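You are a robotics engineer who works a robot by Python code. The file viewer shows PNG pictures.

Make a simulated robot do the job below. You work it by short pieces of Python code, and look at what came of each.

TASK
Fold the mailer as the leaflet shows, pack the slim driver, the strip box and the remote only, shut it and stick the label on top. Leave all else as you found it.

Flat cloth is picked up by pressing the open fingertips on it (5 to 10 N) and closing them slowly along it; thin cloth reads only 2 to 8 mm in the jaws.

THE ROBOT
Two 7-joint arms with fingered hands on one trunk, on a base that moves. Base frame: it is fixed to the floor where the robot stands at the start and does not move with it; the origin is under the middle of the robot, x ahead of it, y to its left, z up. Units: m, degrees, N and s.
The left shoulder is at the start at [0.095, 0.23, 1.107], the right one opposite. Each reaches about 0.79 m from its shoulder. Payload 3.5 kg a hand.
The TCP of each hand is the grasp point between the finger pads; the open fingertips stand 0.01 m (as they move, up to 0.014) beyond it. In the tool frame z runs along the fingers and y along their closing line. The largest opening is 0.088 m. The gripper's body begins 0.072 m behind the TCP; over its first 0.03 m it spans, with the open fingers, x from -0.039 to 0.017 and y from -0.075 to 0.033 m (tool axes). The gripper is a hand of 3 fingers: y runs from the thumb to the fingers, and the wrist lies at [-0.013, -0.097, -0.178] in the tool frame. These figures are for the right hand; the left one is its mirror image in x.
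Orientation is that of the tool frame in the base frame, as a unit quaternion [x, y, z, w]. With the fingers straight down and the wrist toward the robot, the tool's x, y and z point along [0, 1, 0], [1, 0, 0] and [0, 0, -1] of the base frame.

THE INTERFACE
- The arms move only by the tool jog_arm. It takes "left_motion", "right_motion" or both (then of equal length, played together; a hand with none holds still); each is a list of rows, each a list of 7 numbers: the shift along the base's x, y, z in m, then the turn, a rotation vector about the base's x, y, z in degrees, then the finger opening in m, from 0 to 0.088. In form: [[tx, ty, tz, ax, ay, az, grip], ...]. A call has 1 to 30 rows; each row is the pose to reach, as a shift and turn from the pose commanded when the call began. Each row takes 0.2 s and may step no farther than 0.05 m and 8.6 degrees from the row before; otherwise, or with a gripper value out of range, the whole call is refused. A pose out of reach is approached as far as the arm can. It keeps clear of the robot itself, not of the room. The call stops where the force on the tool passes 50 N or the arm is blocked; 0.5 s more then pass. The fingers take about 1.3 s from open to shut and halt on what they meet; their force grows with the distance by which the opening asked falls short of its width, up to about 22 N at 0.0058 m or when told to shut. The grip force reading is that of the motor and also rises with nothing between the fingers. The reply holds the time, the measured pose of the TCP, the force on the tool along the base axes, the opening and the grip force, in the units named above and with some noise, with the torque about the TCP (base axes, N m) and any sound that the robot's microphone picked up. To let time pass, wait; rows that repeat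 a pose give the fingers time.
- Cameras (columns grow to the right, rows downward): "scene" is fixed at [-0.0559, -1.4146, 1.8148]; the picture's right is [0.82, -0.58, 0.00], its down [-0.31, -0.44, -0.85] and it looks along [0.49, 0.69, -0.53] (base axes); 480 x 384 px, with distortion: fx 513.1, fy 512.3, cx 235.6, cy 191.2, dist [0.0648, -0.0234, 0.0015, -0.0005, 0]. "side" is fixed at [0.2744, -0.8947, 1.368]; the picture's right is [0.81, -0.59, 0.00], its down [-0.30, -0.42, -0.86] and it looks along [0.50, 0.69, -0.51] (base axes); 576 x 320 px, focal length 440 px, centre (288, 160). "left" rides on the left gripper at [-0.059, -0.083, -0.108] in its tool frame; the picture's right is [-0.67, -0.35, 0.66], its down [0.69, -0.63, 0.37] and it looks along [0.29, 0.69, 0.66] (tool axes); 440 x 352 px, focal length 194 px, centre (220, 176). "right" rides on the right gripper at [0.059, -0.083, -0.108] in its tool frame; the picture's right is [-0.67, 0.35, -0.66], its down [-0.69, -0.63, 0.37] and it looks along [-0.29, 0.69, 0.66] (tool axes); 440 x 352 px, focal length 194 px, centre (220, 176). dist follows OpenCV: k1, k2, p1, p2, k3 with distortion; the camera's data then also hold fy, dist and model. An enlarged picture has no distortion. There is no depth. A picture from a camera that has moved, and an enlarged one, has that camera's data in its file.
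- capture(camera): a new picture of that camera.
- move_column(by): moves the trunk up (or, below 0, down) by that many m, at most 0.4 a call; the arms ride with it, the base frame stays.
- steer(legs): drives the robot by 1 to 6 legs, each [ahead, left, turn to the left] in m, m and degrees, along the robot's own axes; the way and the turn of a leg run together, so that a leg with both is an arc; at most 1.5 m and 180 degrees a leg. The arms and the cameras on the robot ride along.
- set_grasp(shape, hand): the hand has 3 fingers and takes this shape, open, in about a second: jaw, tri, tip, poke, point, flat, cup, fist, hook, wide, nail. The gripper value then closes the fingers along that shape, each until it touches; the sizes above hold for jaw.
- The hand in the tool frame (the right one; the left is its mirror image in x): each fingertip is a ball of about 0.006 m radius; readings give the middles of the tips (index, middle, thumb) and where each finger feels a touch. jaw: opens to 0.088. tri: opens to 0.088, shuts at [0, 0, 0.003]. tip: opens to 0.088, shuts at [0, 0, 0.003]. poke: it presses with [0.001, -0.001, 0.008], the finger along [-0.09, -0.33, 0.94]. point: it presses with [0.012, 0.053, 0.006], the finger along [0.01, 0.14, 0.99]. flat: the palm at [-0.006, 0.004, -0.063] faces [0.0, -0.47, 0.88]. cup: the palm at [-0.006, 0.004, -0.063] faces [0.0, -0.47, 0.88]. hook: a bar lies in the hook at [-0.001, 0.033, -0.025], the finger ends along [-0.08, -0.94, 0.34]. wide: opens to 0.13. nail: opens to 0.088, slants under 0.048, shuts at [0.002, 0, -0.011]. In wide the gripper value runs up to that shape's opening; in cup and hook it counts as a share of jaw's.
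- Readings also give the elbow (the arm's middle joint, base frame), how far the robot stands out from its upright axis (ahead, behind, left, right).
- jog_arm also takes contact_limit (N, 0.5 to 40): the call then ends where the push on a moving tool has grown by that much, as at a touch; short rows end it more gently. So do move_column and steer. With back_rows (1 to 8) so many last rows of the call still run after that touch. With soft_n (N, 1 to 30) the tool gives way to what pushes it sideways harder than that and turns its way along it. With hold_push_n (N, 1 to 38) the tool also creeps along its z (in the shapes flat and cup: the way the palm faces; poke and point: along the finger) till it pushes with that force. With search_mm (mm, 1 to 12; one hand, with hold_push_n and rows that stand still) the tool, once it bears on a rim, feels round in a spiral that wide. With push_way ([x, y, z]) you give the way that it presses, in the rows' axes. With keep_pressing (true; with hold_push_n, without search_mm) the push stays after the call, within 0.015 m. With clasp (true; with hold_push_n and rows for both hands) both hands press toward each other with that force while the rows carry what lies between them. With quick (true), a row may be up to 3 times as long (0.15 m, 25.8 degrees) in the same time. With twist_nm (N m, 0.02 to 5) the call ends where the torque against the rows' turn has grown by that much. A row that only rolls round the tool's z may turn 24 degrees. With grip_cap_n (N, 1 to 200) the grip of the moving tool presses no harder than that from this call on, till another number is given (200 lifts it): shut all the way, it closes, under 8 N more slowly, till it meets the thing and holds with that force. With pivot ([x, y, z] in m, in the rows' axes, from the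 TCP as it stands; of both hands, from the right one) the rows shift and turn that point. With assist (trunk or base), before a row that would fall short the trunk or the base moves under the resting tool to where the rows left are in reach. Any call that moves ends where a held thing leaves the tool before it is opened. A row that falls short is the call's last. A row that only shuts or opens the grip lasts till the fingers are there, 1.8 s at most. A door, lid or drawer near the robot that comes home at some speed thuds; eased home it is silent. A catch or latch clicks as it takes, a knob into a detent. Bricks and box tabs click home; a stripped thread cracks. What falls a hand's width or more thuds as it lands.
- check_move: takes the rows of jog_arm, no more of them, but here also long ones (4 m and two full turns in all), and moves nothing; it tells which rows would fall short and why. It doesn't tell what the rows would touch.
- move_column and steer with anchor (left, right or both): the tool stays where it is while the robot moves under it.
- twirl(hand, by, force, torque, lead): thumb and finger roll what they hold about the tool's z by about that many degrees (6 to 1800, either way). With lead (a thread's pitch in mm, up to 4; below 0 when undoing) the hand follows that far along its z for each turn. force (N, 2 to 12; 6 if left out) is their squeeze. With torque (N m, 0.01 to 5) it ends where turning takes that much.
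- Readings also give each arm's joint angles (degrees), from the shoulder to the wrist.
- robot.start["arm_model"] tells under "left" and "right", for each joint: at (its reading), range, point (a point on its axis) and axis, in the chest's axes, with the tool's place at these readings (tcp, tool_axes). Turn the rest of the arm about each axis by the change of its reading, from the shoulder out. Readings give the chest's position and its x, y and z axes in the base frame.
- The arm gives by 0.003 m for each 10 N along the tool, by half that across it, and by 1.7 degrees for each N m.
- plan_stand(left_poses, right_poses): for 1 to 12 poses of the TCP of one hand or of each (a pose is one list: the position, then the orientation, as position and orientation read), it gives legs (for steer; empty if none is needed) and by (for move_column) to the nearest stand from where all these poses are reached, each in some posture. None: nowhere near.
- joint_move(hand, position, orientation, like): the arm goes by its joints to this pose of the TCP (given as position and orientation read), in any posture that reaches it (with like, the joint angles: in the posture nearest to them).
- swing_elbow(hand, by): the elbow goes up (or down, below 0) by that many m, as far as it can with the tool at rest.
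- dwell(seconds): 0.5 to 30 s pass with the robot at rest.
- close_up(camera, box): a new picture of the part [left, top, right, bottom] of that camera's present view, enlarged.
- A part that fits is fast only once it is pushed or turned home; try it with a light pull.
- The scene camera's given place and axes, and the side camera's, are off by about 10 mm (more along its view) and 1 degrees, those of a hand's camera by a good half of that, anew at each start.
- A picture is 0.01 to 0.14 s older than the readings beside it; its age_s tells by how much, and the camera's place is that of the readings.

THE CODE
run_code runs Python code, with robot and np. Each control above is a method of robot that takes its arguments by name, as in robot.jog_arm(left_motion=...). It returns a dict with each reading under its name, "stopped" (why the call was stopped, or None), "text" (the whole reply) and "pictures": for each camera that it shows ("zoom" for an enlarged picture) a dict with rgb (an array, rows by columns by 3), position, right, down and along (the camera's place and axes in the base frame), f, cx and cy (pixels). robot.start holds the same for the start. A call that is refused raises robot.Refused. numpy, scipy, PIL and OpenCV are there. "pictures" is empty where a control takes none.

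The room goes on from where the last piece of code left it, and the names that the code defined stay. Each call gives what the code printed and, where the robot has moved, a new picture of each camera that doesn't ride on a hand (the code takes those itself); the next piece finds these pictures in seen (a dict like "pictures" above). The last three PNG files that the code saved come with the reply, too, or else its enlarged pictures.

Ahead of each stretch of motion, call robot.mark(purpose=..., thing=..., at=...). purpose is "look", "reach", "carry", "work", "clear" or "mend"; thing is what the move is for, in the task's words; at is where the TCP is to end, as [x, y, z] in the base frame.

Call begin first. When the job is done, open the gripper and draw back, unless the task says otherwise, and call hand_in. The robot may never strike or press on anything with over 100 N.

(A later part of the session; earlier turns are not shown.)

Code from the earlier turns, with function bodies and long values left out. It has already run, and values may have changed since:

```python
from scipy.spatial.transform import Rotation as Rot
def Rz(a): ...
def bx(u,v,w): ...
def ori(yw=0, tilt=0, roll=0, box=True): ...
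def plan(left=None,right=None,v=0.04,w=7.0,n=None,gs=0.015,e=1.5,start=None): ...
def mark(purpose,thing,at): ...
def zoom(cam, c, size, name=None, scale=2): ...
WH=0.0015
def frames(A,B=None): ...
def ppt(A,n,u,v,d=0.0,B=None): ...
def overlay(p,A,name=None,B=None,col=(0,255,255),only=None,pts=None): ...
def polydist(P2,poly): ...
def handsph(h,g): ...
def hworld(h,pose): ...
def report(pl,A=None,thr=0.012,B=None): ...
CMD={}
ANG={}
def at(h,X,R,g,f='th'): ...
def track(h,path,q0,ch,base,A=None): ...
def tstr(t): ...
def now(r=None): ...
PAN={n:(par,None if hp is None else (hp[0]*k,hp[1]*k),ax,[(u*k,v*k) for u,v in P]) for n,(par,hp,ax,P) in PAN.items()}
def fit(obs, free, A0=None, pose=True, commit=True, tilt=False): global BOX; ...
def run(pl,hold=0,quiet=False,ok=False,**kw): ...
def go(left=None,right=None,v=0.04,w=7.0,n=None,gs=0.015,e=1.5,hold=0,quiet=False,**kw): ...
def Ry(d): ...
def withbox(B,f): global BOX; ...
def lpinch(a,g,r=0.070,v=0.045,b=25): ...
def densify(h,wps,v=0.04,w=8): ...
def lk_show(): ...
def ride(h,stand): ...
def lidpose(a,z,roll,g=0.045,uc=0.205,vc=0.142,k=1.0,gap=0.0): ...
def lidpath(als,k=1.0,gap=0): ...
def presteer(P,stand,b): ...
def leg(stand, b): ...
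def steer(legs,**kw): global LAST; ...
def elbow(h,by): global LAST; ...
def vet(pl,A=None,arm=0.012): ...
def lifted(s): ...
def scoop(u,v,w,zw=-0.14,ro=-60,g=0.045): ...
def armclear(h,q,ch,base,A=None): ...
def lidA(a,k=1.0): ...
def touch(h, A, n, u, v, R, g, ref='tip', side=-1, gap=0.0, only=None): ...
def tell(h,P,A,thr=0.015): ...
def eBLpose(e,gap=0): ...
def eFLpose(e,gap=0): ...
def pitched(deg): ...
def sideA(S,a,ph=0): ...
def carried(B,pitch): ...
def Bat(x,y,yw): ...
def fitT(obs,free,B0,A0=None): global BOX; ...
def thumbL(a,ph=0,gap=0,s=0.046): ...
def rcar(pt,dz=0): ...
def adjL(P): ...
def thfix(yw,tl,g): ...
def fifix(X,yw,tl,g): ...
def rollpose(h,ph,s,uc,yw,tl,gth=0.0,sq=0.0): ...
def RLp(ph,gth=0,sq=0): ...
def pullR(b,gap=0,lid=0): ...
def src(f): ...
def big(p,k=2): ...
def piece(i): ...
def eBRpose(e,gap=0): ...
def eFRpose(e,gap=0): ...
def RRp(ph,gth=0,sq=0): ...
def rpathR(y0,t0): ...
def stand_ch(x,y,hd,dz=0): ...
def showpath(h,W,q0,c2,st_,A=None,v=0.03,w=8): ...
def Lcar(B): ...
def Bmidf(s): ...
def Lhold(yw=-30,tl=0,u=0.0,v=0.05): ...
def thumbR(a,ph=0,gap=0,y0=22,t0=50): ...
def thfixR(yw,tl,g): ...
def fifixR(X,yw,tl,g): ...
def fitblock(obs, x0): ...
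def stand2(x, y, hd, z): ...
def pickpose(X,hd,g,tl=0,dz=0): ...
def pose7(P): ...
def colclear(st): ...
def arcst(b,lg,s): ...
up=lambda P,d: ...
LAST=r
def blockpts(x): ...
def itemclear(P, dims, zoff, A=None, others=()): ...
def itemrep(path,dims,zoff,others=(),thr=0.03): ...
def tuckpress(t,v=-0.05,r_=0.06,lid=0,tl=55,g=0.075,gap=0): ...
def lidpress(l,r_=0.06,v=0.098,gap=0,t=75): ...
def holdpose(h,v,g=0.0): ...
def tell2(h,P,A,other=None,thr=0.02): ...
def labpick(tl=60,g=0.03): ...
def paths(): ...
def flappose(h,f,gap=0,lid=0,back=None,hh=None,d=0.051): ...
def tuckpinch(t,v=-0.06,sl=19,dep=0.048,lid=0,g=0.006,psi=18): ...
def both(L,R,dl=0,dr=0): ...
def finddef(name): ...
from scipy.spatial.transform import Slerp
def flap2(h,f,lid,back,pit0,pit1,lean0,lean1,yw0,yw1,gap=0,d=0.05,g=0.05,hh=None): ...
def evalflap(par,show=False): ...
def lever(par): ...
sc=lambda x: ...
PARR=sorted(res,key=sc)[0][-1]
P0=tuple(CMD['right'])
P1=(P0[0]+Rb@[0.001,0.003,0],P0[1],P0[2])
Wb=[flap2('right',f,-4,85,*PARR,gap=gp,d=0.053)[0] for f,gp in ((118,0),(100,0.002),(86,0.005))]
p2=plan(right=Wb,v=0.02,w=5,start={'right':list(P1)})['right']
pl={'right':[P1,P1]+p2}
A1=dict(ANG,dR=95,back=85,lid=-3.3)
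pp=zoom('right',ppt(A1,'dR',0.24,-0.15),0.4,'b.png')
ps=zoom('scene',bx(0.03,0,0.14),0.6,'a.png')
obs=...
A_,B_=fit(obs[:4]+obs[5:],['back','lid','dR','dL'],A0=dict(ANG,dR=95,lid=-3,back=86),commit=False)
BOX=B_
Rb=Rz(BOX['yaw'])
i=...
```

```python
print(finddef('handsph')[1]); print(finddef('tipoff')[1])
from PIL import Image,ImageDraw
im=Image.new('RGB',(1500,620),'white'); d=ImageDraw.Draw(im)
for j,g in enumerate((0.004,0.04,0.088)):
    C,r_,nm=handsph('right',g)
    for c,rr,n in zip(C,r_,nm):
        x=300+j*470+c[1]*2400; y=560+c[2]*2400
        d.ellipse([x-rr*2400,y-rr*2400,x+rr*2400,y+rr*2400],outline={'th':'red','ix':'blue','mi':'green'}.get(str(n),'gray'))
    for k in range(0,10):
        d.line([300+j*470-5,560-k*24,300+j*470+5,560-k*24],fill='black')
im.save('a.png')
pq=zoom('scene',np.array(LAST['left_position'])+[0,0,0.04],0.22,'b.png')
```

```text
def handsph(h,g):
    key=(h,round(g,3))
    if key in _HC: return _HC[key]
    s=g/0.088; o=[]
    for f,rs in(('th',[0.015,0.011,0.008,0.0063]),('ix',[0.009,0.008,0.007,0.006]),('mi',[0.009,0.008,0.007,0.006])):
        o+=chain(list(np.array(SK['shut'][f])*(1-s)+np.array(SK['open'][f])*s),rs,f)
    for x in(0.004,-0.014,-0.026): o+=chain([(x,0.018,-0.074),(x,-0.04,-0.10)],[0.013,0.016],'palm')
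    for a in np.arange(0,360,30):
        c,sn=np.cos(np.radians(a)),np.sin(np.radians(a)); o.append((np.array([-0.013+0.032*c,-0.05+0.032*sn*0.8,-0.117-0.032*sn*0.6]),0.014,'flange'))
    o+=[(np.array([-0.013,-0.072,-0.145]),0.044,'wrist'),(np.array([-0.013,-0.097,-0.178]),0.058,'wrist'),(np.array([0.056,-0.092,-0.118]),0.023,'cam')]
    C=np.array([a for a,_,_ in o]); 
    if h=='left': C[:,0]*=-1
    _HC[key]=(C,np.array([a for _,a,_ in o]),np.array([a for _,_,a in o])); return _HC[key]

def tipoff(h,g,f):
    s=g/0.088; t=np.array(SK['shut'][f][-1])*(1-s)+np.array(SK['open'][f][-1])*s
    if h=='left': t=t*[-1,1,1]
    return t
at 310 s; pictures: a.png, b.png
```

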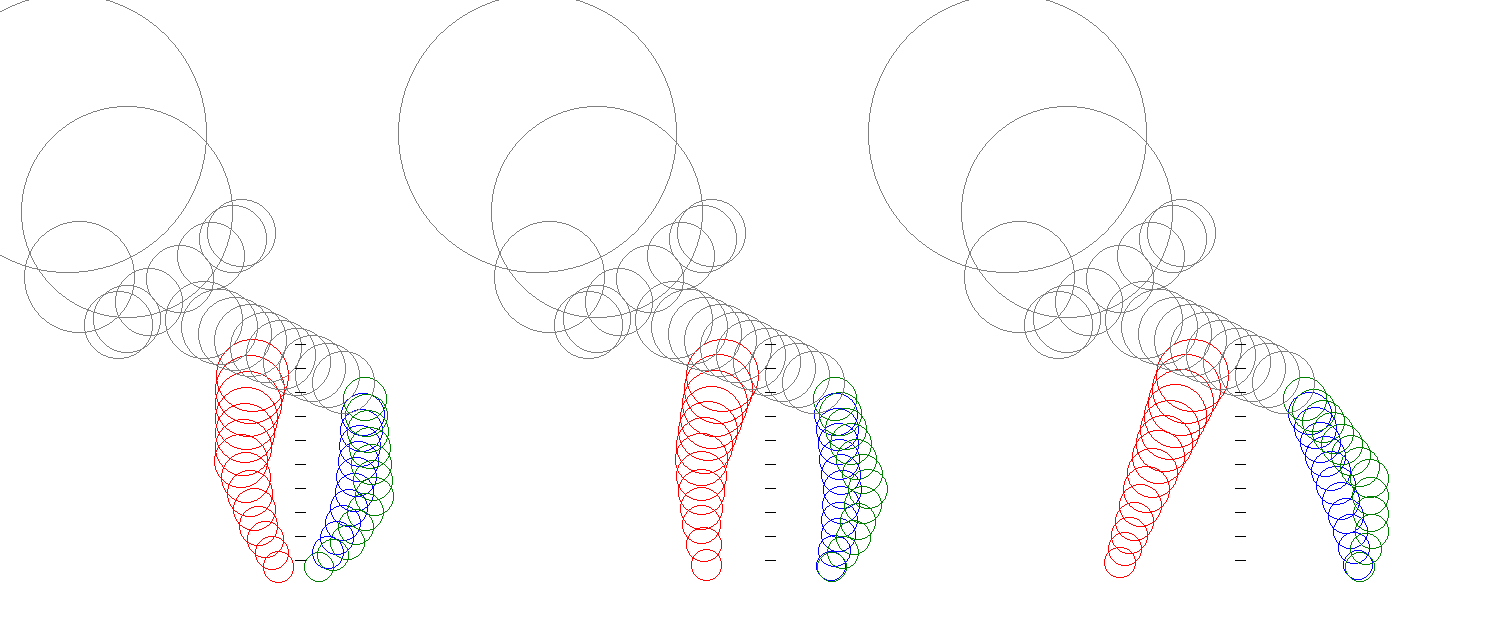

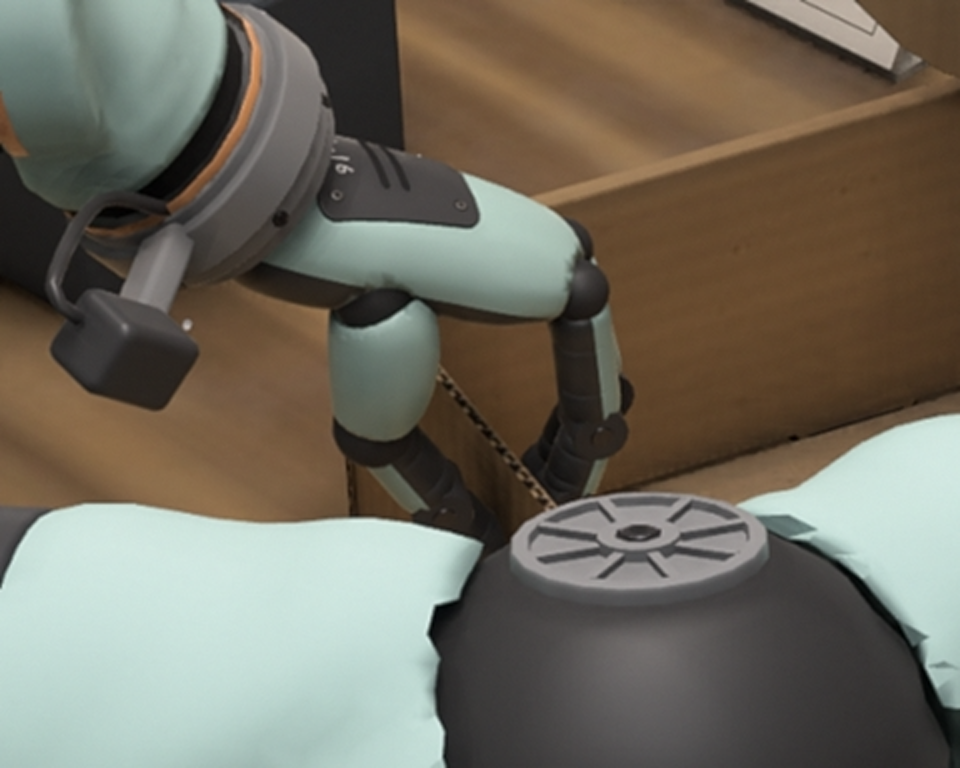

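```python
ch,b=now(); LID0=ANG['lid']; BK0=ANG['back']
def tp(t,sl,v=-0.07,dep=0.048,g=0.004,psi=18,lid=None,back=None):
    lid=LID0 if lid is None else lid; back=back or BK0
    A=dict(ANG,lid=lid,back=back,tuck=t); tl=t+lid+back-90+sl
    X=ppt(A,'tuck',0.4249-dep,v,0.0078); return at('right',X,ori(0,tl)@Ry(psi),g,'th'),A
def tq(t,lid,back,v=-0.04,tl=30,yw=15,g=0.04,gap=0,r0=0.070,th0=38):
    A=dict(ANG,lid=lid,back=back,tuck=t); th=t+lid+back-90; r_=r0-0.006*np.radians(th-th0)
    return touch('right',A,'tuck',0.3443+r_,v,ori(0,tl)@Ry(yw),g,'fi',gap=gap),A
def parts(h,P,A,panel):
    X,r_,nm=hworld(h,P); R_,t_=frames(A)[panel]; Y=(X-t_)@R_; d=np.hypot(polydist(Y[:,:2],PAN[panel][3]),Y[:,2]-WH)-r_-0.0015
    return {str(n):round(d[nm==n].min()*1000) for n in np.unique(nm) if d[nm==n].min()<0.02}
HLn=tuple(CMD['left'])
seq=[tp(0,5,g=0.03),tp(0,19),tp(25,19),tp(50,19),tp(66,19),tp(85,4),tp(47,6)]
for P,A in seq: print(A['tuck'],parts('right',P,A,'tuck'),end=''); tell2('right',P,A,HLn,0.03)
seq2=[tq(45,LID0,BK0),tq(70,LID0,BK0),tq(98,LID0,BK0),tq(98,15,91),tq(95,35,92),tq(92,48,92),tq(103,55,92),tq(103,63,92),tq(100,68,92)]
for P,A in seq2: print(A['tuck'],A['lid'],parts('right',P,A,'tuck'),end=''); tell2('right',P,A,HLn,0.03)
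P0=tp(0,5,g=0.03)[0]; P0=(ppt(dict(ANG,tuck=0),'tuck',0.4249-0.048,-0.07,0)-P0[1]@[0,0,0.003],P0[1],0.03)
e0=frames(dict(ANG,tuck=0))['tuck'][0][:,0]
C0_=tuple(CMD['right']); s_=Slerp([0,1],Rot.from_matrix([C0_[1],P0[1]]))
WA=[(bx(0.015,-0.17,0.23),s_(0.15).as_matrix(),0.045),(bx(0.02,-0.15,0.32),s_(0.6).as_matrix(),0.035),(P0[0]+0.08*e0+Rb@[-0.02,-0.015,0],P0[1],0.03),(P0[0]+0.045*e0,P0[1],0.03),P0]
q=showpath('right',[C0_]+WA+[P for P,A in seq[1:]+seq2],LAST['right_joint angles'],ch,b)
```

```text
0 {'palm': 17, 'th': 0}   [ 0.13  -0.071  0.292] {'lid': (26, 'th'), 'tuck': (0, 'th')}
0 {'ix': 0, 'mi': 2, 'palm': 13, 'th': 0}   [ 0.116 -0.071  0.295] {'lid': (26, 'th'), 'tuck': (0, 'th')}
25 {'ix': 0, 'mi': 2, 'palm': 13, 'th': 0}   [ 0.1   -0.071  0.294] {'lid': (26, 'th'), 'tuck': (0, 'th')}
50 {'ix': 0, 'mi': 2, 'palm': 13, 'th': 0}   [ 0.086 -0.071  0.285] {'lid': (26, 'th'), 'tuck': (0, 'th')}
66 {'ix': 0, 'mi': 2, 'palm': 13, 'th': 0}   [ 0.079 -0.071  0.277] {'lid': (26, 'th'), 'tuck': (0, 'th')}
85 {'ix': 1, 'mi': 2, 'palm': 13, 'th': 0}   [ 0.077 -0.071  0.266] {'lid': (25, 'mi'), 'dR': (22, 'th'), 'tuck': (0, 'th')}
47 {'ix': 1, 'mi': 2, 'palm': 13, 'th': 0}   [ 0.089 -0.071  0.286] {'lid': (25, 'mi'), 'tuck': (0, 'th')}
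45 -4.929812291121212 {'ix': 0, 'mi': 0}   [ 0.051 -0.039  0.307] {'tuck': (0, 'mi')}
70 -4.929812291121212 {'ix': 2, 'mi': 0}   [ 0.032 -0.039  0.286] {'tuck': (0, 'mi')}
98 -4.929812291121212 {'ix': 3, 'mi': 0}   [ 0.023 -0.039  0.256] {'tuck': (0, 'mi')}
98 15 {'ix': 4, 'mi': 0}   [-0.046 -0.039  0.225] {'tuck': (0, 'mi'), 'other': (14, 'cam')}
95 35 {'ix': 4, 'mi': 0}   [-0.093 -0.039  0.181] {'tuck': (0, 'mi'), 'other': (4, 'cam')}
92 48 {'ix': 4, 'mi': 0}   [-0.113 -0.039  0.147] {'tuck': (0, 'mi'), 'other': (16, 'cam')}
103 55 {'ix': 3, 'mi': 0}   [-0.11  -0.039  0.121] {'lid': (25, 'mi'), 'tuck': (0, 'mi'), 'other': (13, 'palm')}
103 63 {'ix': 3, 'mi': 0}   [-0.114 -0.039  0.098] {'front': (10, 'mi'), 'lid': (21, 'mi'), 'tuck': (0, 'mi'), 'other': (10, 'flange')}
100 68 {'ix': 3, 'mi': 0}   [-0.118 -0.039  0.083] {'front': (-5, 'mi'), 'lid': (20, 'mi'), 'tuck': (0, 'mi'), 'other': (13, 'flange')}
0 [ 0.015 -0.17   0.23 ] [97, 67, -83, 87, 129, -51, 58] err 0.000 jm 35 jump 3  el [ 0.37 -0.66  1.19]
1 [ 0.02 -0.15  0.32] [113, 65, -87, 87, 123, -62, 71] err 0.000 jm 35 jump 5  el [ 0.38 -0.64  1.25]
2 [ 0.106 -0.086  0.372] [120, 39, -87, 50, 125, -74, 63] err 0.000 jm 39 jump 11  el [ 0.45 -0.52  1.26]
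3 [ 0.122 -0.071  0.337] [117, 34, -87, 45, 123, -70, 61] err 0.000 jm 39 jump 3  el [ 0.46 -0.5   1.24]
4 [ 0.116 -0.071  0.293] [114, 37, -90, 54, 118, -63, 65] err 0.000 jm 41 jump 4  el [ 0.46 -0.52  1.23]
5 [ 0.116 -0.071  0.295] [116, 44, -97, 72, 93, -46, 80] err 0.000 jm 46 jump 12  el [ 0.44 -0.55  1.24]
6 [ 0.1   -0.071  0.294] [109, 51, -94, 95, 35, -52, 125] err 0.000 jm 47 jump 22  el [ 0.43 -0.59  1.21]
7 [ 0.086 -0.071  0.285] [93, 49, -89, 101, -3, -70, 144] err 0.000 jm 28 jump 13  el [ 0.43 -0.61  1.14]
8 [ 0.079 -0.071  0.277] [86, 45, -89, 96, -23, -80, 154] err 0.000 jm 18 jump 10  el [ 0.43 -0.6   1.1 ]
9 [ 0.077 -0.071  0.266] [84, 43, -90, 93, -29, -83, 157] err 0.000 jm 15 jump 3  el [ 0.43 -0.59  1.08]
10 [ 0.089 -0.071  0.286] [101, 51, -90, 100, 20, -60, 133] err 0.000 jm 15 jump 11  el [ 0.43 -0.6   1.18]
11 [ 0.051 -0.039  0.307] [114, 49, -92, 102, 54, -65, 122] err 0.000 jm 39 jump 16  el [ 0.43 -0.58  1.24]
12 [ 0.032 -0.039  0.286] [112, 50, -92, 107, 51, -69, 128] err 0.000 jm 37 jump 3  el [ 0.43 -0.58  1.23]
13 [ 0.023 -0.039  0.256] [109, 49, -93, 109, 46, -71, 132] err 0.000 jm 35 jump 2  el [ 0.43 -0.58  1.21]
14 [-0.046 -0.039  0.225] [106, 50, -94, 124, 46, -87, 145] err 0.000 jm 20 jump 5  el [ 0.43 -0.59  1.2 ]
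15 [-0.093 -0.039  0.181] [100, 47, -96, 132, 43, -100, 155] err 0.000 jm 12 jump 6  el [ 0.44 -0.59  1.17]
16 [-0.113 -0.039  0.147] [95, 44, -99, 133, 40, -107, 160] err 0.000 jm 11 jump 3  el [ 0.45 -0.58  1.13]
17 [-0.11  -0.039  0.121] [92, 42, -101, 130, 35, -106, 161] err 0.000 jm 11 jump 2  el [ 0.45 -0.58  1.12]
18 [-0.114 -0.039  0.098] [90, 40, -103, 128, 32, -106, 162] err 0.000 jm 10 jump 2  el [ 0.45 -0.57  1.1 ]
19 [-0.118 -0.039  0.083] [88, 39, -104, 127, 30, -107, 163] err 0.000 jm 9 jump 1  el [ 0.45 -0.57  1.09]
at 310 s; pictures: none, as the robot has not moved
```

```python
pl=plan(right=WA,v=0.036,w=7)
vet(pl,ANG)
mark('reach','tuck flap',P0[0])
r=run(pl)
pz=zoom('side',bx(0.1,-0.05,0.27),0.4,'a.png'); overlay(pz,ANG,'b.png',only=['lid','tuck','dR','dL'])
pp=zoom('right',ppt(ANG,'tuck',0.37,-0.05),0.35)
overlay(pp,ANG,'c.png',only=['lid','dR','tuck'])
```

```text
right 11 rows: tuck 12mm(th,row9)
right err 0.000 jm 36 jump 14 mailer 62 q0 [92, 63, -83, 84, 128, -46, 54] qN [114, 37, -90, 54, 118, -63, 65]
every row is in reach
t=313.1 stopped=None
 L box=[-0.0905  0.0418  0.0556] err=[ 2.1 -0.5 -3.7] ang=0.4 F=[ 0.6 -2.2 19.6] M=[-0.03, -0.08, -0.05] w=0.0066 gf=19.9 q=[66, 42, -68, 118, 61, -108, 120]
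 R box=[ 0.1102 -0.0691  0.2928] err=[-5.4  2.6  0.3] ang=0.4 F=[-0.2 -0.1 -1.1] M=[-0.02, 0.0, -0.02] w=0.0278 gf=0.0 q=[115, 39, -92, 59, 116, -61, 68]
 | left_still pressing with: 22 | left_touch: [[-0.0031, 0.0045, 0.0015], [0.0093, 0.0029, 0.0024], [0.0007, 0.0015, 0.0002]] | right joints allow a turn about the tool's z of: [50.0, -60.0] | stops so far: 1
at 313 s; pictures: scene, side, a.png, b.png, c.png
```

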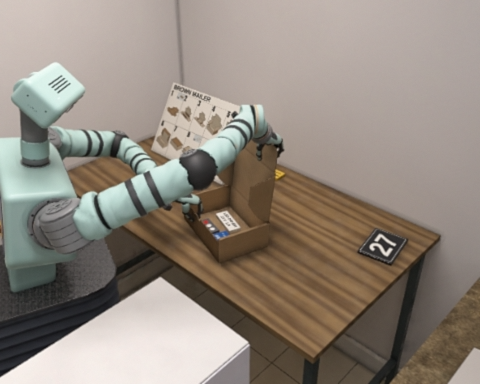

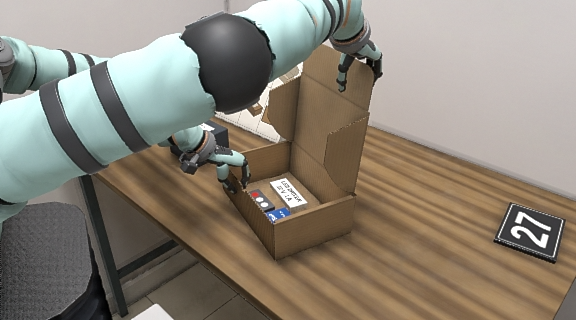

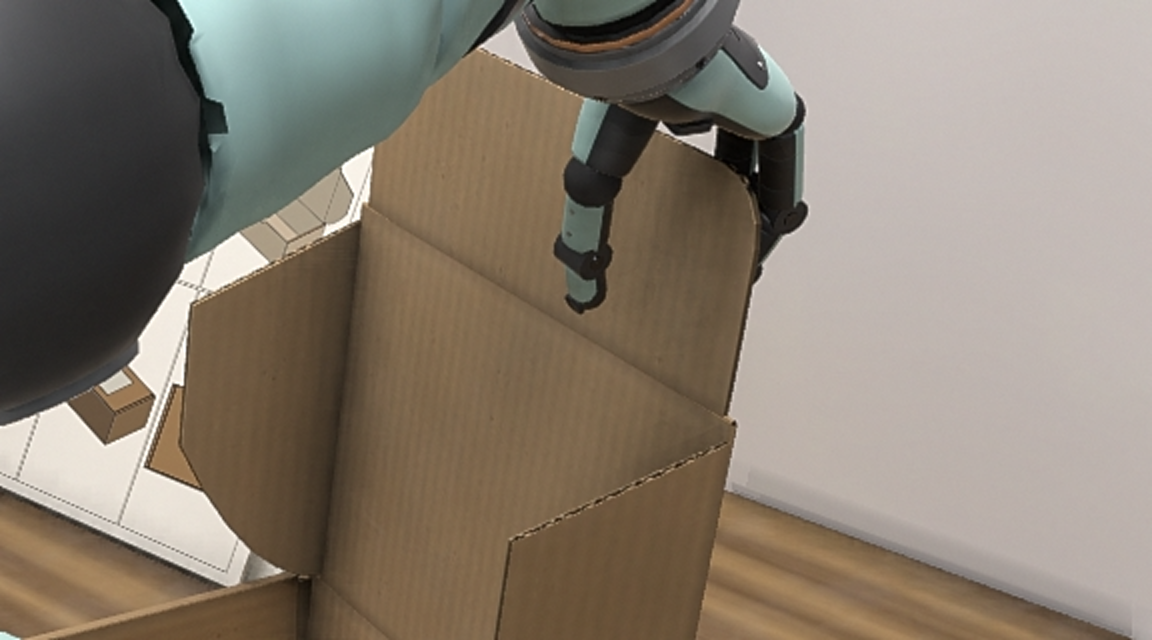

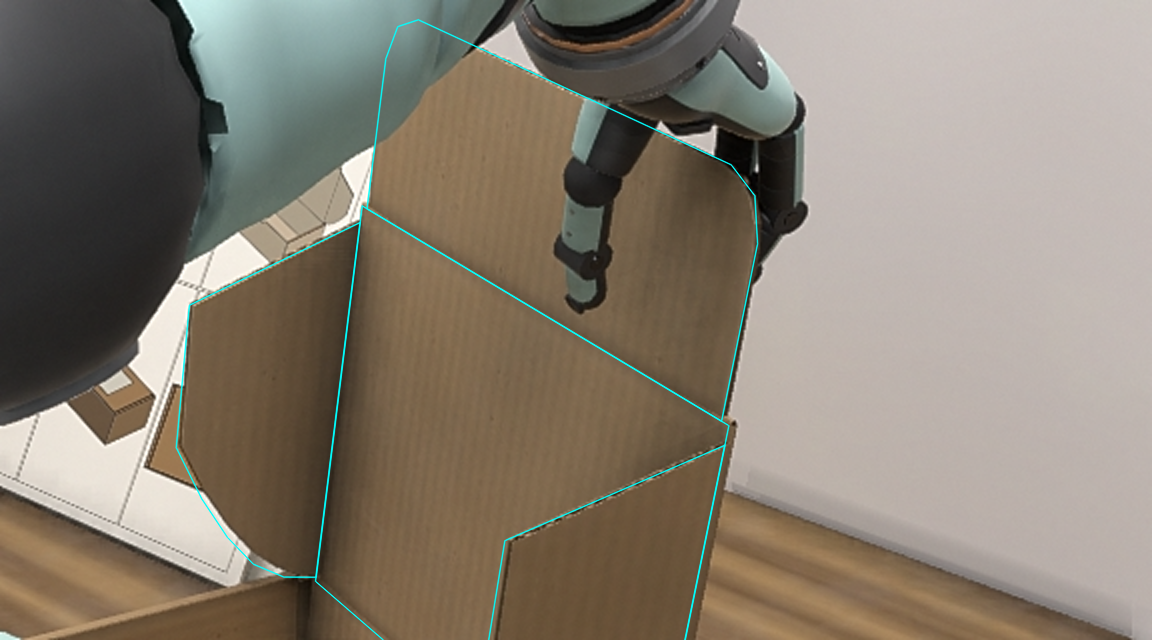

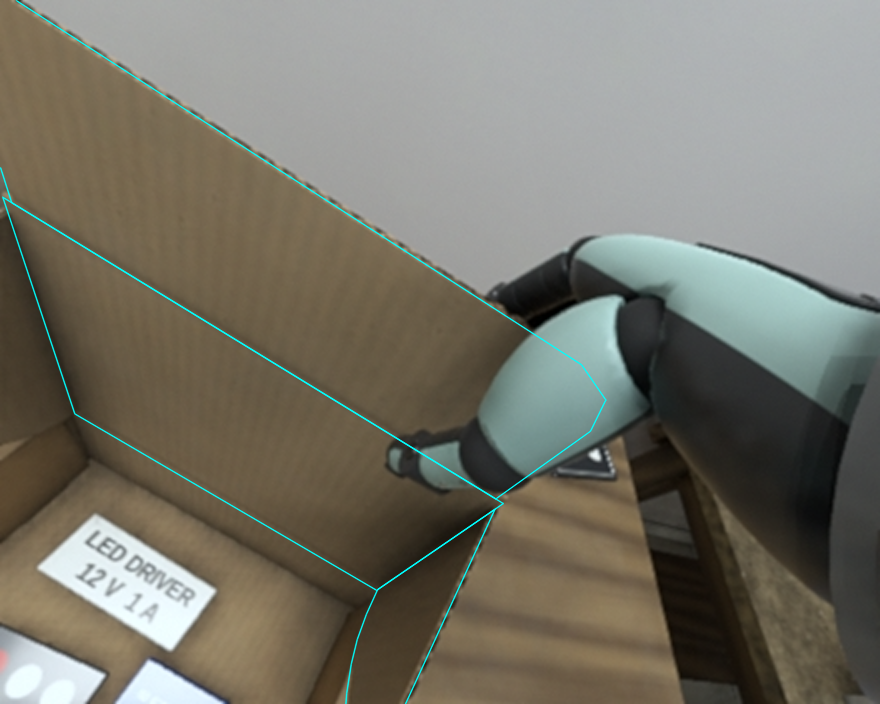

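```python
Pa=tp(0,14)[0]; Pa=(Pa[0],Pa[1],0.0)
def tpz(t,sl,**k): P,A=tp(t,sl,**k); return (P[0],P[1],0.0)
mark('work','tuck flap',tp(85,4)[0][0])
r=go(right=[Pa],n=2,e=1.0,grip_cap_n=20,ok=True)
pl=plan(right=[tpz(0,19),tpz(15,21),tpz(30,21),tpz(45,21)],v=0.012,w=6)
r=run(pl,ok=True)
A1=dict(ANG,tuck=45)
pz=zoom('side',bx(0.06,-0.05,0.25),0.5,'a.png'); overlay(pz,A1,'b.png',only=['lid','tuck','dR','dL'])
pp=zoom('right',ppt(A1,'tuck',0.37,-0.05),0.4)
overlay(pp,A1,'c.png',only=['lid','dR','tuck'])
```

```text
t=314.0 stopped=None
 L box=[-0.0905  0.0418  0.0553] err=[ 2.1 -0.5 -4. ] ang=0.5 F=[-0.6  0.2 22.3] M=[0.03, -0.06, -0.04] w=0.0068 gf=20.3 q=[66, 42, -68, 118, 61, -108, 120]
 R box=[ 0.1135 -0.0703  0.2951] err=[-3.   1.   0.6] ang=0.4 F=[ 0.3  0.  -1.1] M=[-0.02, 0.0, -0.01] w=0.0031 gf=0.1 q=[116, 43, -95, 70, 101, -51, 76]
 | left_still pressing with: 22 | left_touch: [[-0.0031, 0.0044, 0.0014], [0.0093, 0.0034, 0.0024], [-0.0004, 0.0013, 0.0]] | right joints allow a turn about the tool's z of: [60.0, -70.0] | stops so far: 1
t=316.5 stopped=None
 L box=[-0.0905  0.0426  0.0548] err=[ 2.2  0.2 -4.5] ang=0.5 F=[-1.8 -0.1 21.7] M=[0.0, -0.09, -0.07] w=0.0068 gf=20.3 q=[66, 42, -68, 118, 60, -107, 120]
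 R box=[ 0.0854 -0.0695  0.2873] err=[-2.2  1.7 -0.1] ang=0.5 F=[-2.7  0.6  1. ] M=[0.01, 0.39, 0.03] w=0.0 gf=20.3 q=[93, 50, -87, 102, 1, -69, 141]
 | left_still pressing with: 22 | left_touch: [[-0.0021, 0.0041, 0.001], [0.0097, 0.003, 0.002], [-0.0004, 0.0012, 0.0001]] | right_touch: [[0.0048, -0.0008, 0.0014], [-0.008, -0.0017, 0.0019], [0.0011, -0.0043, 0.0027]] | right joints allow a turn about the tool's z of: [110.0, -60.0] | stops so far: 1
at 316 s; pictures: scene, side, a.png, b.png, c.png
```

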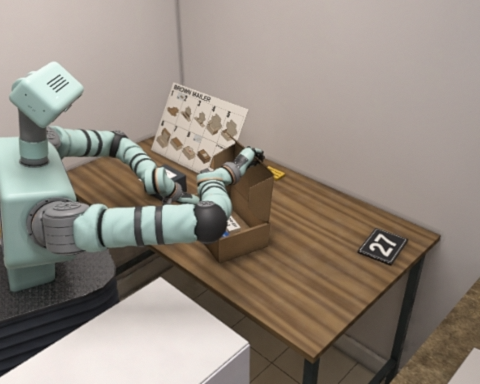

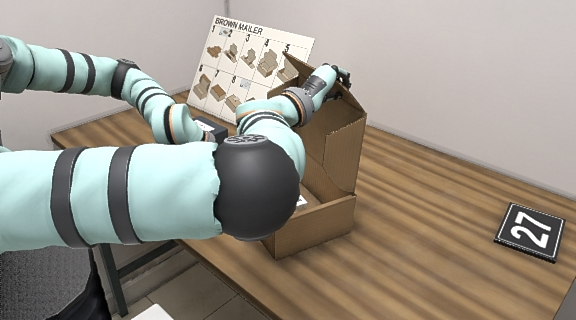

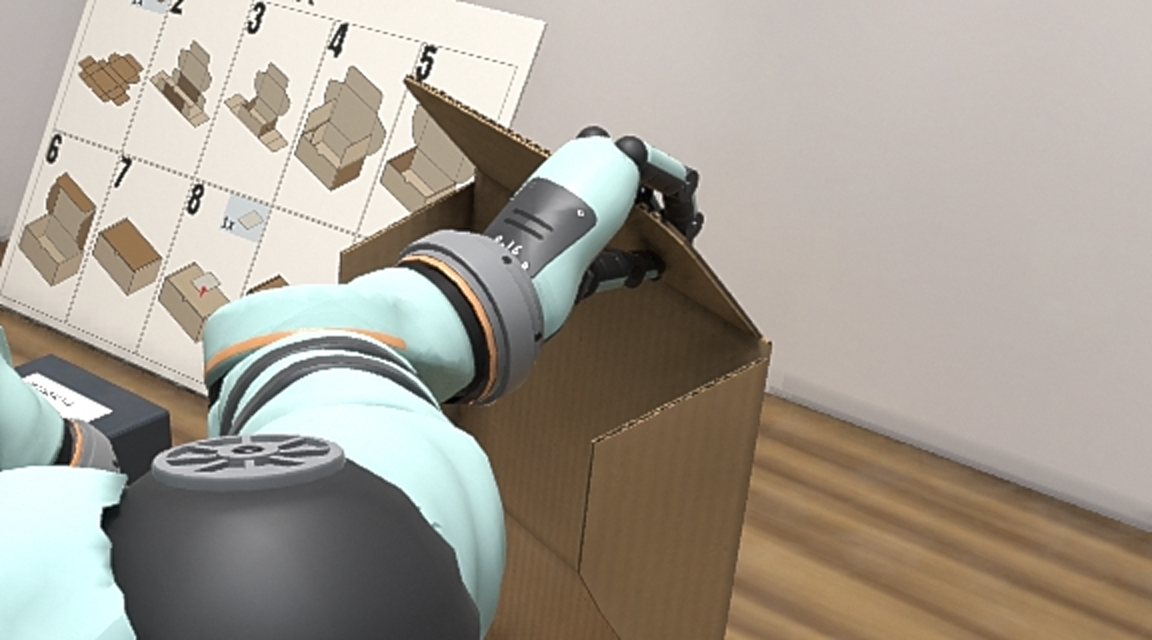

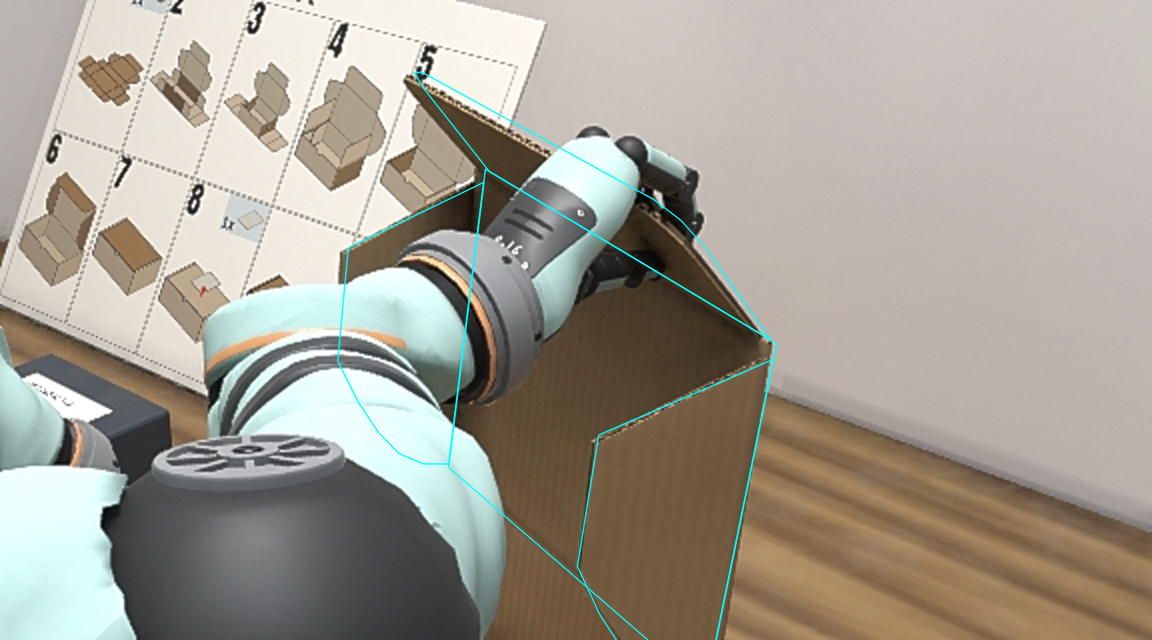

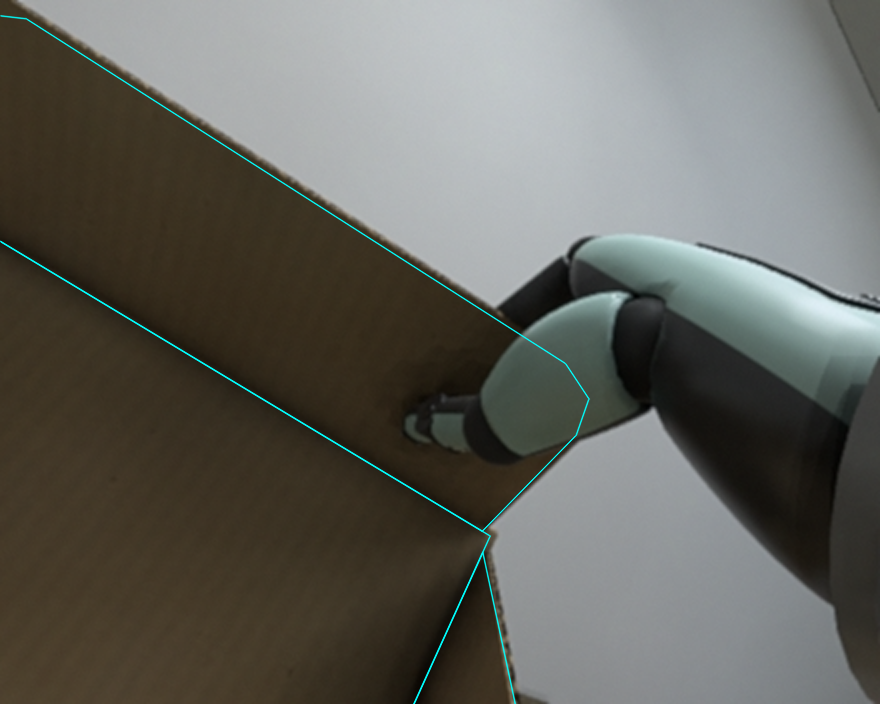

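```python
pl=plan(right=[tpz(64,21),tpz(75,14),tpz(86,5)],v=0.01,w=6)
vet(pl,None)
r=run(pl,ok=True)
A1=dict(ANG,tuck=86)
pz=zoom('scene',bx(0.06,-0.0,0.22),0.5,'a.png'); overlay(pz,A1,'b.png',only=['lid','tuck','dR','dL'])
pp=zoom('right',ppt(A1,'tuck',0.37,-0.05),0.4)
overlay(pp,A1,'c.png',only=['lid','dR','tuck'])
```

```text
right 6 rows: 
right err 0.000 jm 14 jump 7 cabinet 79 mailer 35 q0 [92, 49, -87, 100, -4, -69, 143] qN [81, 42, -88, 91, -33, -83, 158]
every row is in reach
t=318.1 stopped=None
 L box=[-0.0905  0.0423  0.0545] err=[ 2.1  0.  -4.8] ang=0.5 F=[ 0.9  0.8 21.1] M=[0.02, -0.09, -0.02] w=0.0068 gf=19.8 q=[66, 42, -68, 118, 60, -107, 120]
 R box=[ 0.0735 -0.07    0.2683] err=[-2.7  1.2  3.1] ang=0.5 F=[-2.  -0.4  7.3] M=[0.05, 0.0, 0.0] w=0.0 gf=20.4 q=[81, 43, -87, 92, -33, -83, 156]
 | left_still pressing with: 22 | left_touch: [[-0.0029, 0.0035, 0.0013], [0.0098, 0.0033, 0.0021], [0.0001, 0.0012, -0.0004]] | right_touch: [[0.0052, 0.0017, 0.0042], [-0.0094, 0.0015, 0.0039], [-0.0005, -0.0009, 0.0018]] | right joints allow a turn about the tool's z of: [120.0, -150.0] | stops so far: 1
at 318 s; pictures: scene, side, a.png, b.png, c.png
```

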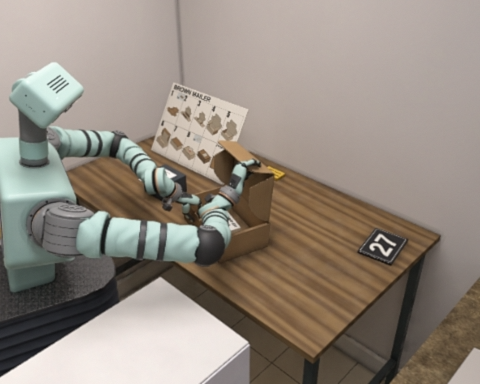

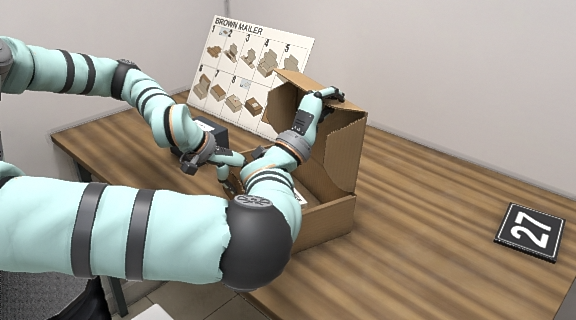

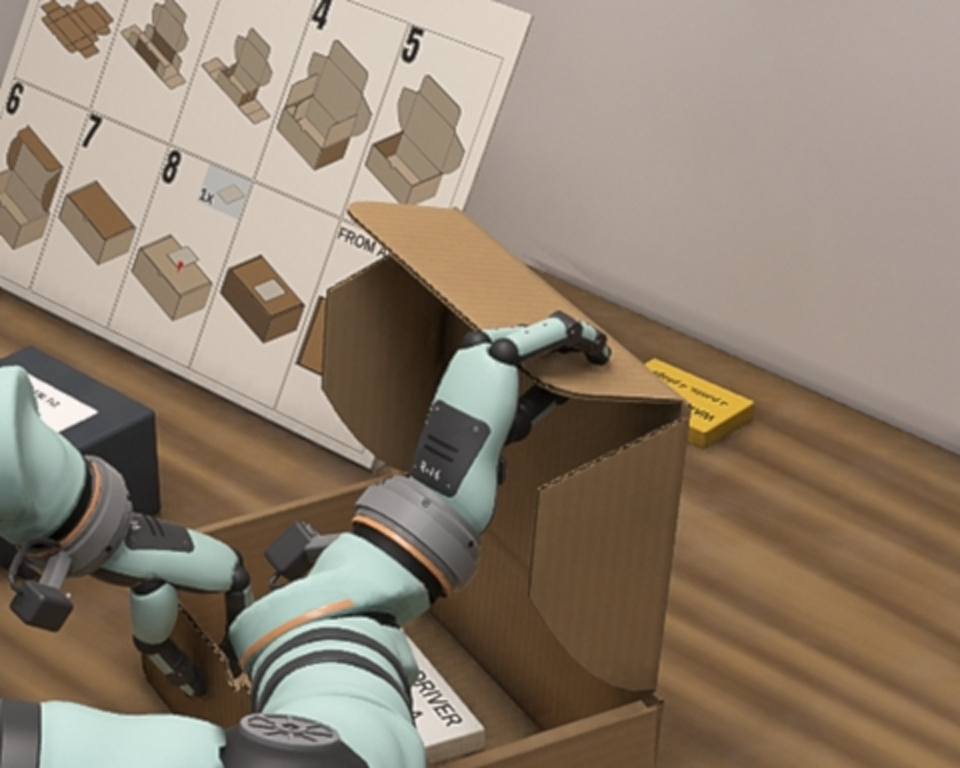

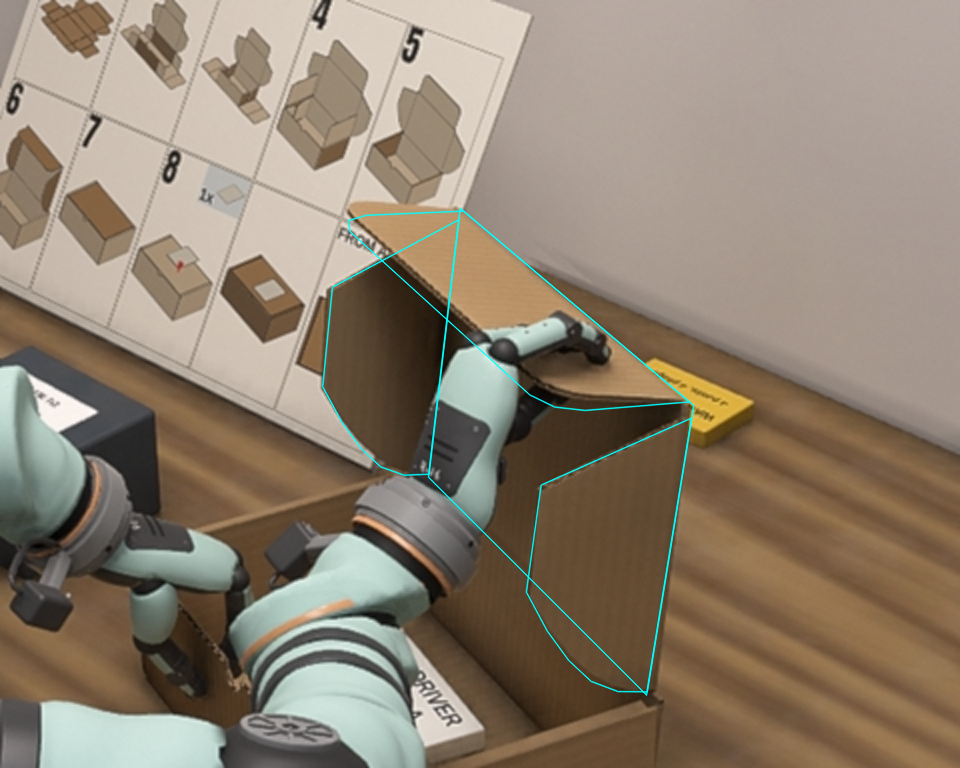

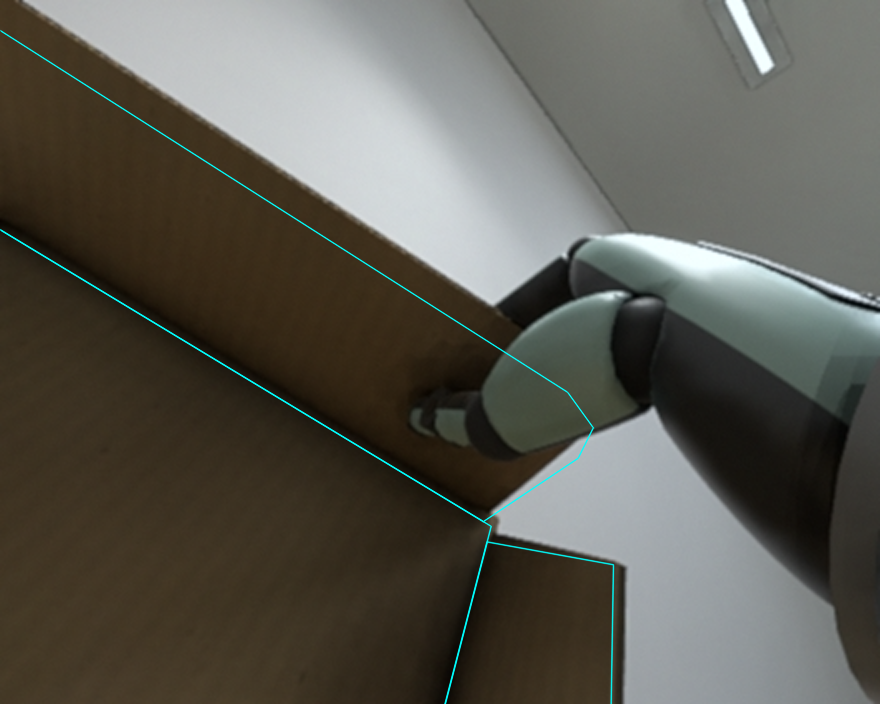

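```python
pl1=plan(right=[tpz(94,-3),tpz(101,-10)],n=3)
A55=dict(ANG,tuck=54)
Pu=tpz(58,0)
pl2=plan(right=[tpz(85,-5),tpz(70,-2),Pu],v=0.012,w=7,start={'right':list(pl1['right'][-1])})
for yw in (15,25):
  for hd in (0,12):
    def tq(t,lid,back,v=-0.04,tl=30,yw=yw,g=0.04,gap=0,r0=0.069,th0=47,hd=hd):
        A=dict(ANG,lid=lid,back=back,tuck=t); th=t+lid+back-90; r_=r0-0.006*np.radians(th-th0)
        return touch('right',A,'tuck',0.3443+r_,v,ori(hd,tl)@Ry(yw),g,'fi',gap=gap),A
    seq2=[tq(54,LID0,BK0),tq(98,LID0,BK0),tq(95,35,92),tq(103,55,92),tq(103,63,92),tq(100,68,92)]
    t=track('right',densify('right',[tuple(CMD['right']),Pu]+[P for P,A in seq2],0.03,8),LAST['right_joint angles'],ch,b); print(yw,hd,tstr(t))
    for P,A in seq2[1:-1]: print('   ',parts('right',P,A,'tuck'),end=''); tell2('right',P,A,HLn,0.03)
```

```text
15 0 err 0.000 jm 12 jump 17 cabinet 68 q0 [81, 43, -87, 92, -33, -83, 157] qN [83, 40, -100, 127, 28, -106, 158]
    {'ix': 3, 'mi': 0}   [ 0.023 -0.039  0.256] {'tuck': (0, 'mi')}
    {'ix': 4, 'mi': 0}   [-0.093 -0.039  0.181] {'tuck': (0, 'mi'), 'other': (4, 'cam')}
    {'ix': 3, 'mi': 0}   [-0.11  -0.039  0.121] {'lid': (25, 'mi'), 'tuck': (0, 'mi'), 'other': (13, 'palm')}
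    {'ix': 3, 'mi': 0}   [-0.114 -0.039  0.098] {'front': (10, 'mi'), 'lid': (21, 'mi'), 'tuck': (0, 'mi'), 'other': (10, 'flange')}
15 12 err 0.000 jm 11 jump 13 cabinet 48 q0 [81, 43, -87, 92, -33, -83, 157] qN [81, 48, -99, 129, 13, -84, 143]
    {'ix': 3, 'mi': 0}   [ 0.024 -0.044  0.256] {'tuck': (0, 'mi')}
    {'ix': 6, 'mi': 0}   [-0.093 -0.044  0.182] {'tuck': (0, 'mi'), 'other': (37, 'cam')}
    {'ix': 6, 'mi': 0}   [-0.111 -0.044  0.121] {'lid': (23, 'mi'), 'tuck': (0, 'mi'), 'other': (31, 'cam')}
    {'ix': 6, 'mi': 0}   [-0.115 -0.044  0.098] {'front': (10, 'mi'), 'lid': (19, 'mi'), 'tuck': (0, 'mi'), 'other': (31, 'palm')}
25 0 err 0.000 jm 11 jump 12 cabinet 36 q0 [81, 43, -87, 92, -33, -83, 157] qN [76, 46, -96, 128, 12, -91, 154]
    {'ix': 5, 'mi': 0}   [ 0.023 -0.039  0.257] {'tuck': (0, 'mi')}
    {'ix': 6, 'mi': 0}   [-0.094 -0.039  0.182] {'tuck': (0, 'mi'), 'other': (26, 'cam')}
    {'ix': 5, 'mi': 0}   [-0.111 -0.039  0.121] {'lid': (26, 'mi'), 'tuck': (0, 'mi'), 'other': (25, 'cam')}
    {'ix': 5, 'mi': 0}   [-0.115 -0.039  0.098] {'front': (9, 'mi'), 'lid': (22, 'mi'), 'tuck': (0, 'mi'), 'other': (27, 'cam')}
25 12 err 0.000 jm 12 jump 12 cabinet 25 q0 [81, 43, -87, 92, -33, -83, 157] qN [73, 54, -93, 128, -1, -66, 141]
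    {'ix': 5, 'mi': 0}   [ 0.024 -0.044  0.257] {'tuck': (0, 'mi')}
    {'ix': 8, 'mi': 0}   [-0.094 -0.044  0.183] {'tuck': (0, 'mi')}
    {'ix': 8, 'mi': 0}   [-0.112 -0.044  0.122] {'lid': (23, 'mi'), 'tuck': (0, 'mi'), 'other': (43, 'th')}
    {'ix': 9, 'mi': 0}   [-0.117 -0.044  0.098] {'front': (9, 'mi'), 'lid': (20, 'mi'), 'tuck': (0, 'mi'), 'other': (46, 'cam')}
at 318 s; pictures: none, as the robot has not moved
```

```python
def tq(t,lid,back,v=-0.035,tl=30,yw=15,g=0.04,gap=0,r0=0.068,th0=47,hd=4):
    A=dict(ANG,lid=lid,back=back,tuck=t); th=t+lid+back-90; r_=r0-0.006*np.radians(th-th0)
    return touch('right',A,'tuck',0.3443+r_,v,ori(hd,tl)@Ry(yw),g,'fi',gap=gap),A
vet(pl1,None)
r=run(pl1,ok=True)
pk=zoom('scene',bx(0.06,-0.0,0.22),0.5); overlay(pk,dict(ANG,tuck=93),'c.png',only=['lid','tuck','dR','dL'])
r=run(pl2,ok=True)
Q0=tq(54,LID0,BK0,gap=0.006)[0]
c0=tuple(CMD['right'])
pl=plan(right=[(c0[0],c0[1],0.03),Q0],v=0.02,w=7,gs=0.03)
report(pl,A55,thr=0.02)
for P in pl['right']: print(parts('right',P,A55,'tuck'))
pz=zoom('side',bx(0.06,-0.05,0.25),0.5,'a.png'); overlay(pz,A55,'b.png',only=['lid','tuck','dR','dL'])
```

```text
right 3 rows: 
right err 0.000 jm 14 jump 1 cabinet 71 mailer 31 q0 [80, 42, -87, 91, -33, -83, 157] qN [80, 42, -87, 90, -34, -83, 158]
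every row is in reach
t=319.0 stopped=None
 L box=[-0.0905  0.0424  0.0545] err=[ 2.1  0.1 -4.8] ang=0.5 F=[ 0.8  0.  20.8] M=[-0.02, -0.11, -0.05] w=0.0068 gf=20.0 q=[66, 42, -68, 118, 60, -107, 120]
 R box=[ 0.0769 -0.0694  0.2603] err=[-0.8  1.6  3.7] ang=0.8 F=[-0.6  1.1  9.5] M=[-0.03, -0.1, 0.0] w=0.0 gf=19.9 q=[80, 42, -87, 91, -34, -83, 158]
 | left_still pressing with: 22 | left_touch: [[-0.0027, 0.0036, 0.0009], [0.0095, 0.0033, 0.002], [-0.0002, 0.0001, 0.0003]] | right_touch: [[0.0061, 0.0005, 0.0045], [-0.0123, 0.0012, 0.0043], [0.0006, -0.0017, 0.0019]] | right joints allow a turn about the tool's z of: [120.0, -150.0] | stops so far: 1
t=320.6 stopped=None
 L box=[-0.0905  0.0425  0.0544] err=[ 2.1  0.2 -4.9] ang=0.4 F=[-0.2 -0.8 21.4] M=[0.03, -0.12, -0.07] w=0.0068 gf=20.1 q=[66, 42, -68, 118, 60, -108, 120]
 R box=[ 0.0847 -0.0693  0.2794] err=[-0.1  1.6 -1.2] ang=0.3 F=[-0.2  1.   3.6] M=[0.01, -0.05, 0.03] w=0.0 gf=20.2 q=[94, 51, -84, 103, 11, -65, 134]
 | left_still pressing with: 22 | left_touch: [[-0.0034, 0.0039, 0.001], [0.0079, 0.0023, 0.0019], [-0.0004, 0.0011, 0.0003]] | right_touch: [[0.0064, -0.0011, 0.0046], [-0.0123, -0.0003, 0.0037], [0.0004, -0.004, 0.0023]] | right joints allow a turn about the tool's z of: [110.0, -320.0] | stops so far: 1
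right 5 rows: tuck 5mm(ix,row0)
{'ix': 5, 'mi': 6, 'palm': 12, 'th': 8}
{'ix': 13, 'mi': 13, 'palm': 14, 'th': 14}
{'ix': 11, 'mi': 12, 'th': 16}
{'ix': 8, 'mi': 8}
{'ix': 6, 'mi': 6}
at 321 s; pictures: scene, side, c.png, a.png, b.png
```

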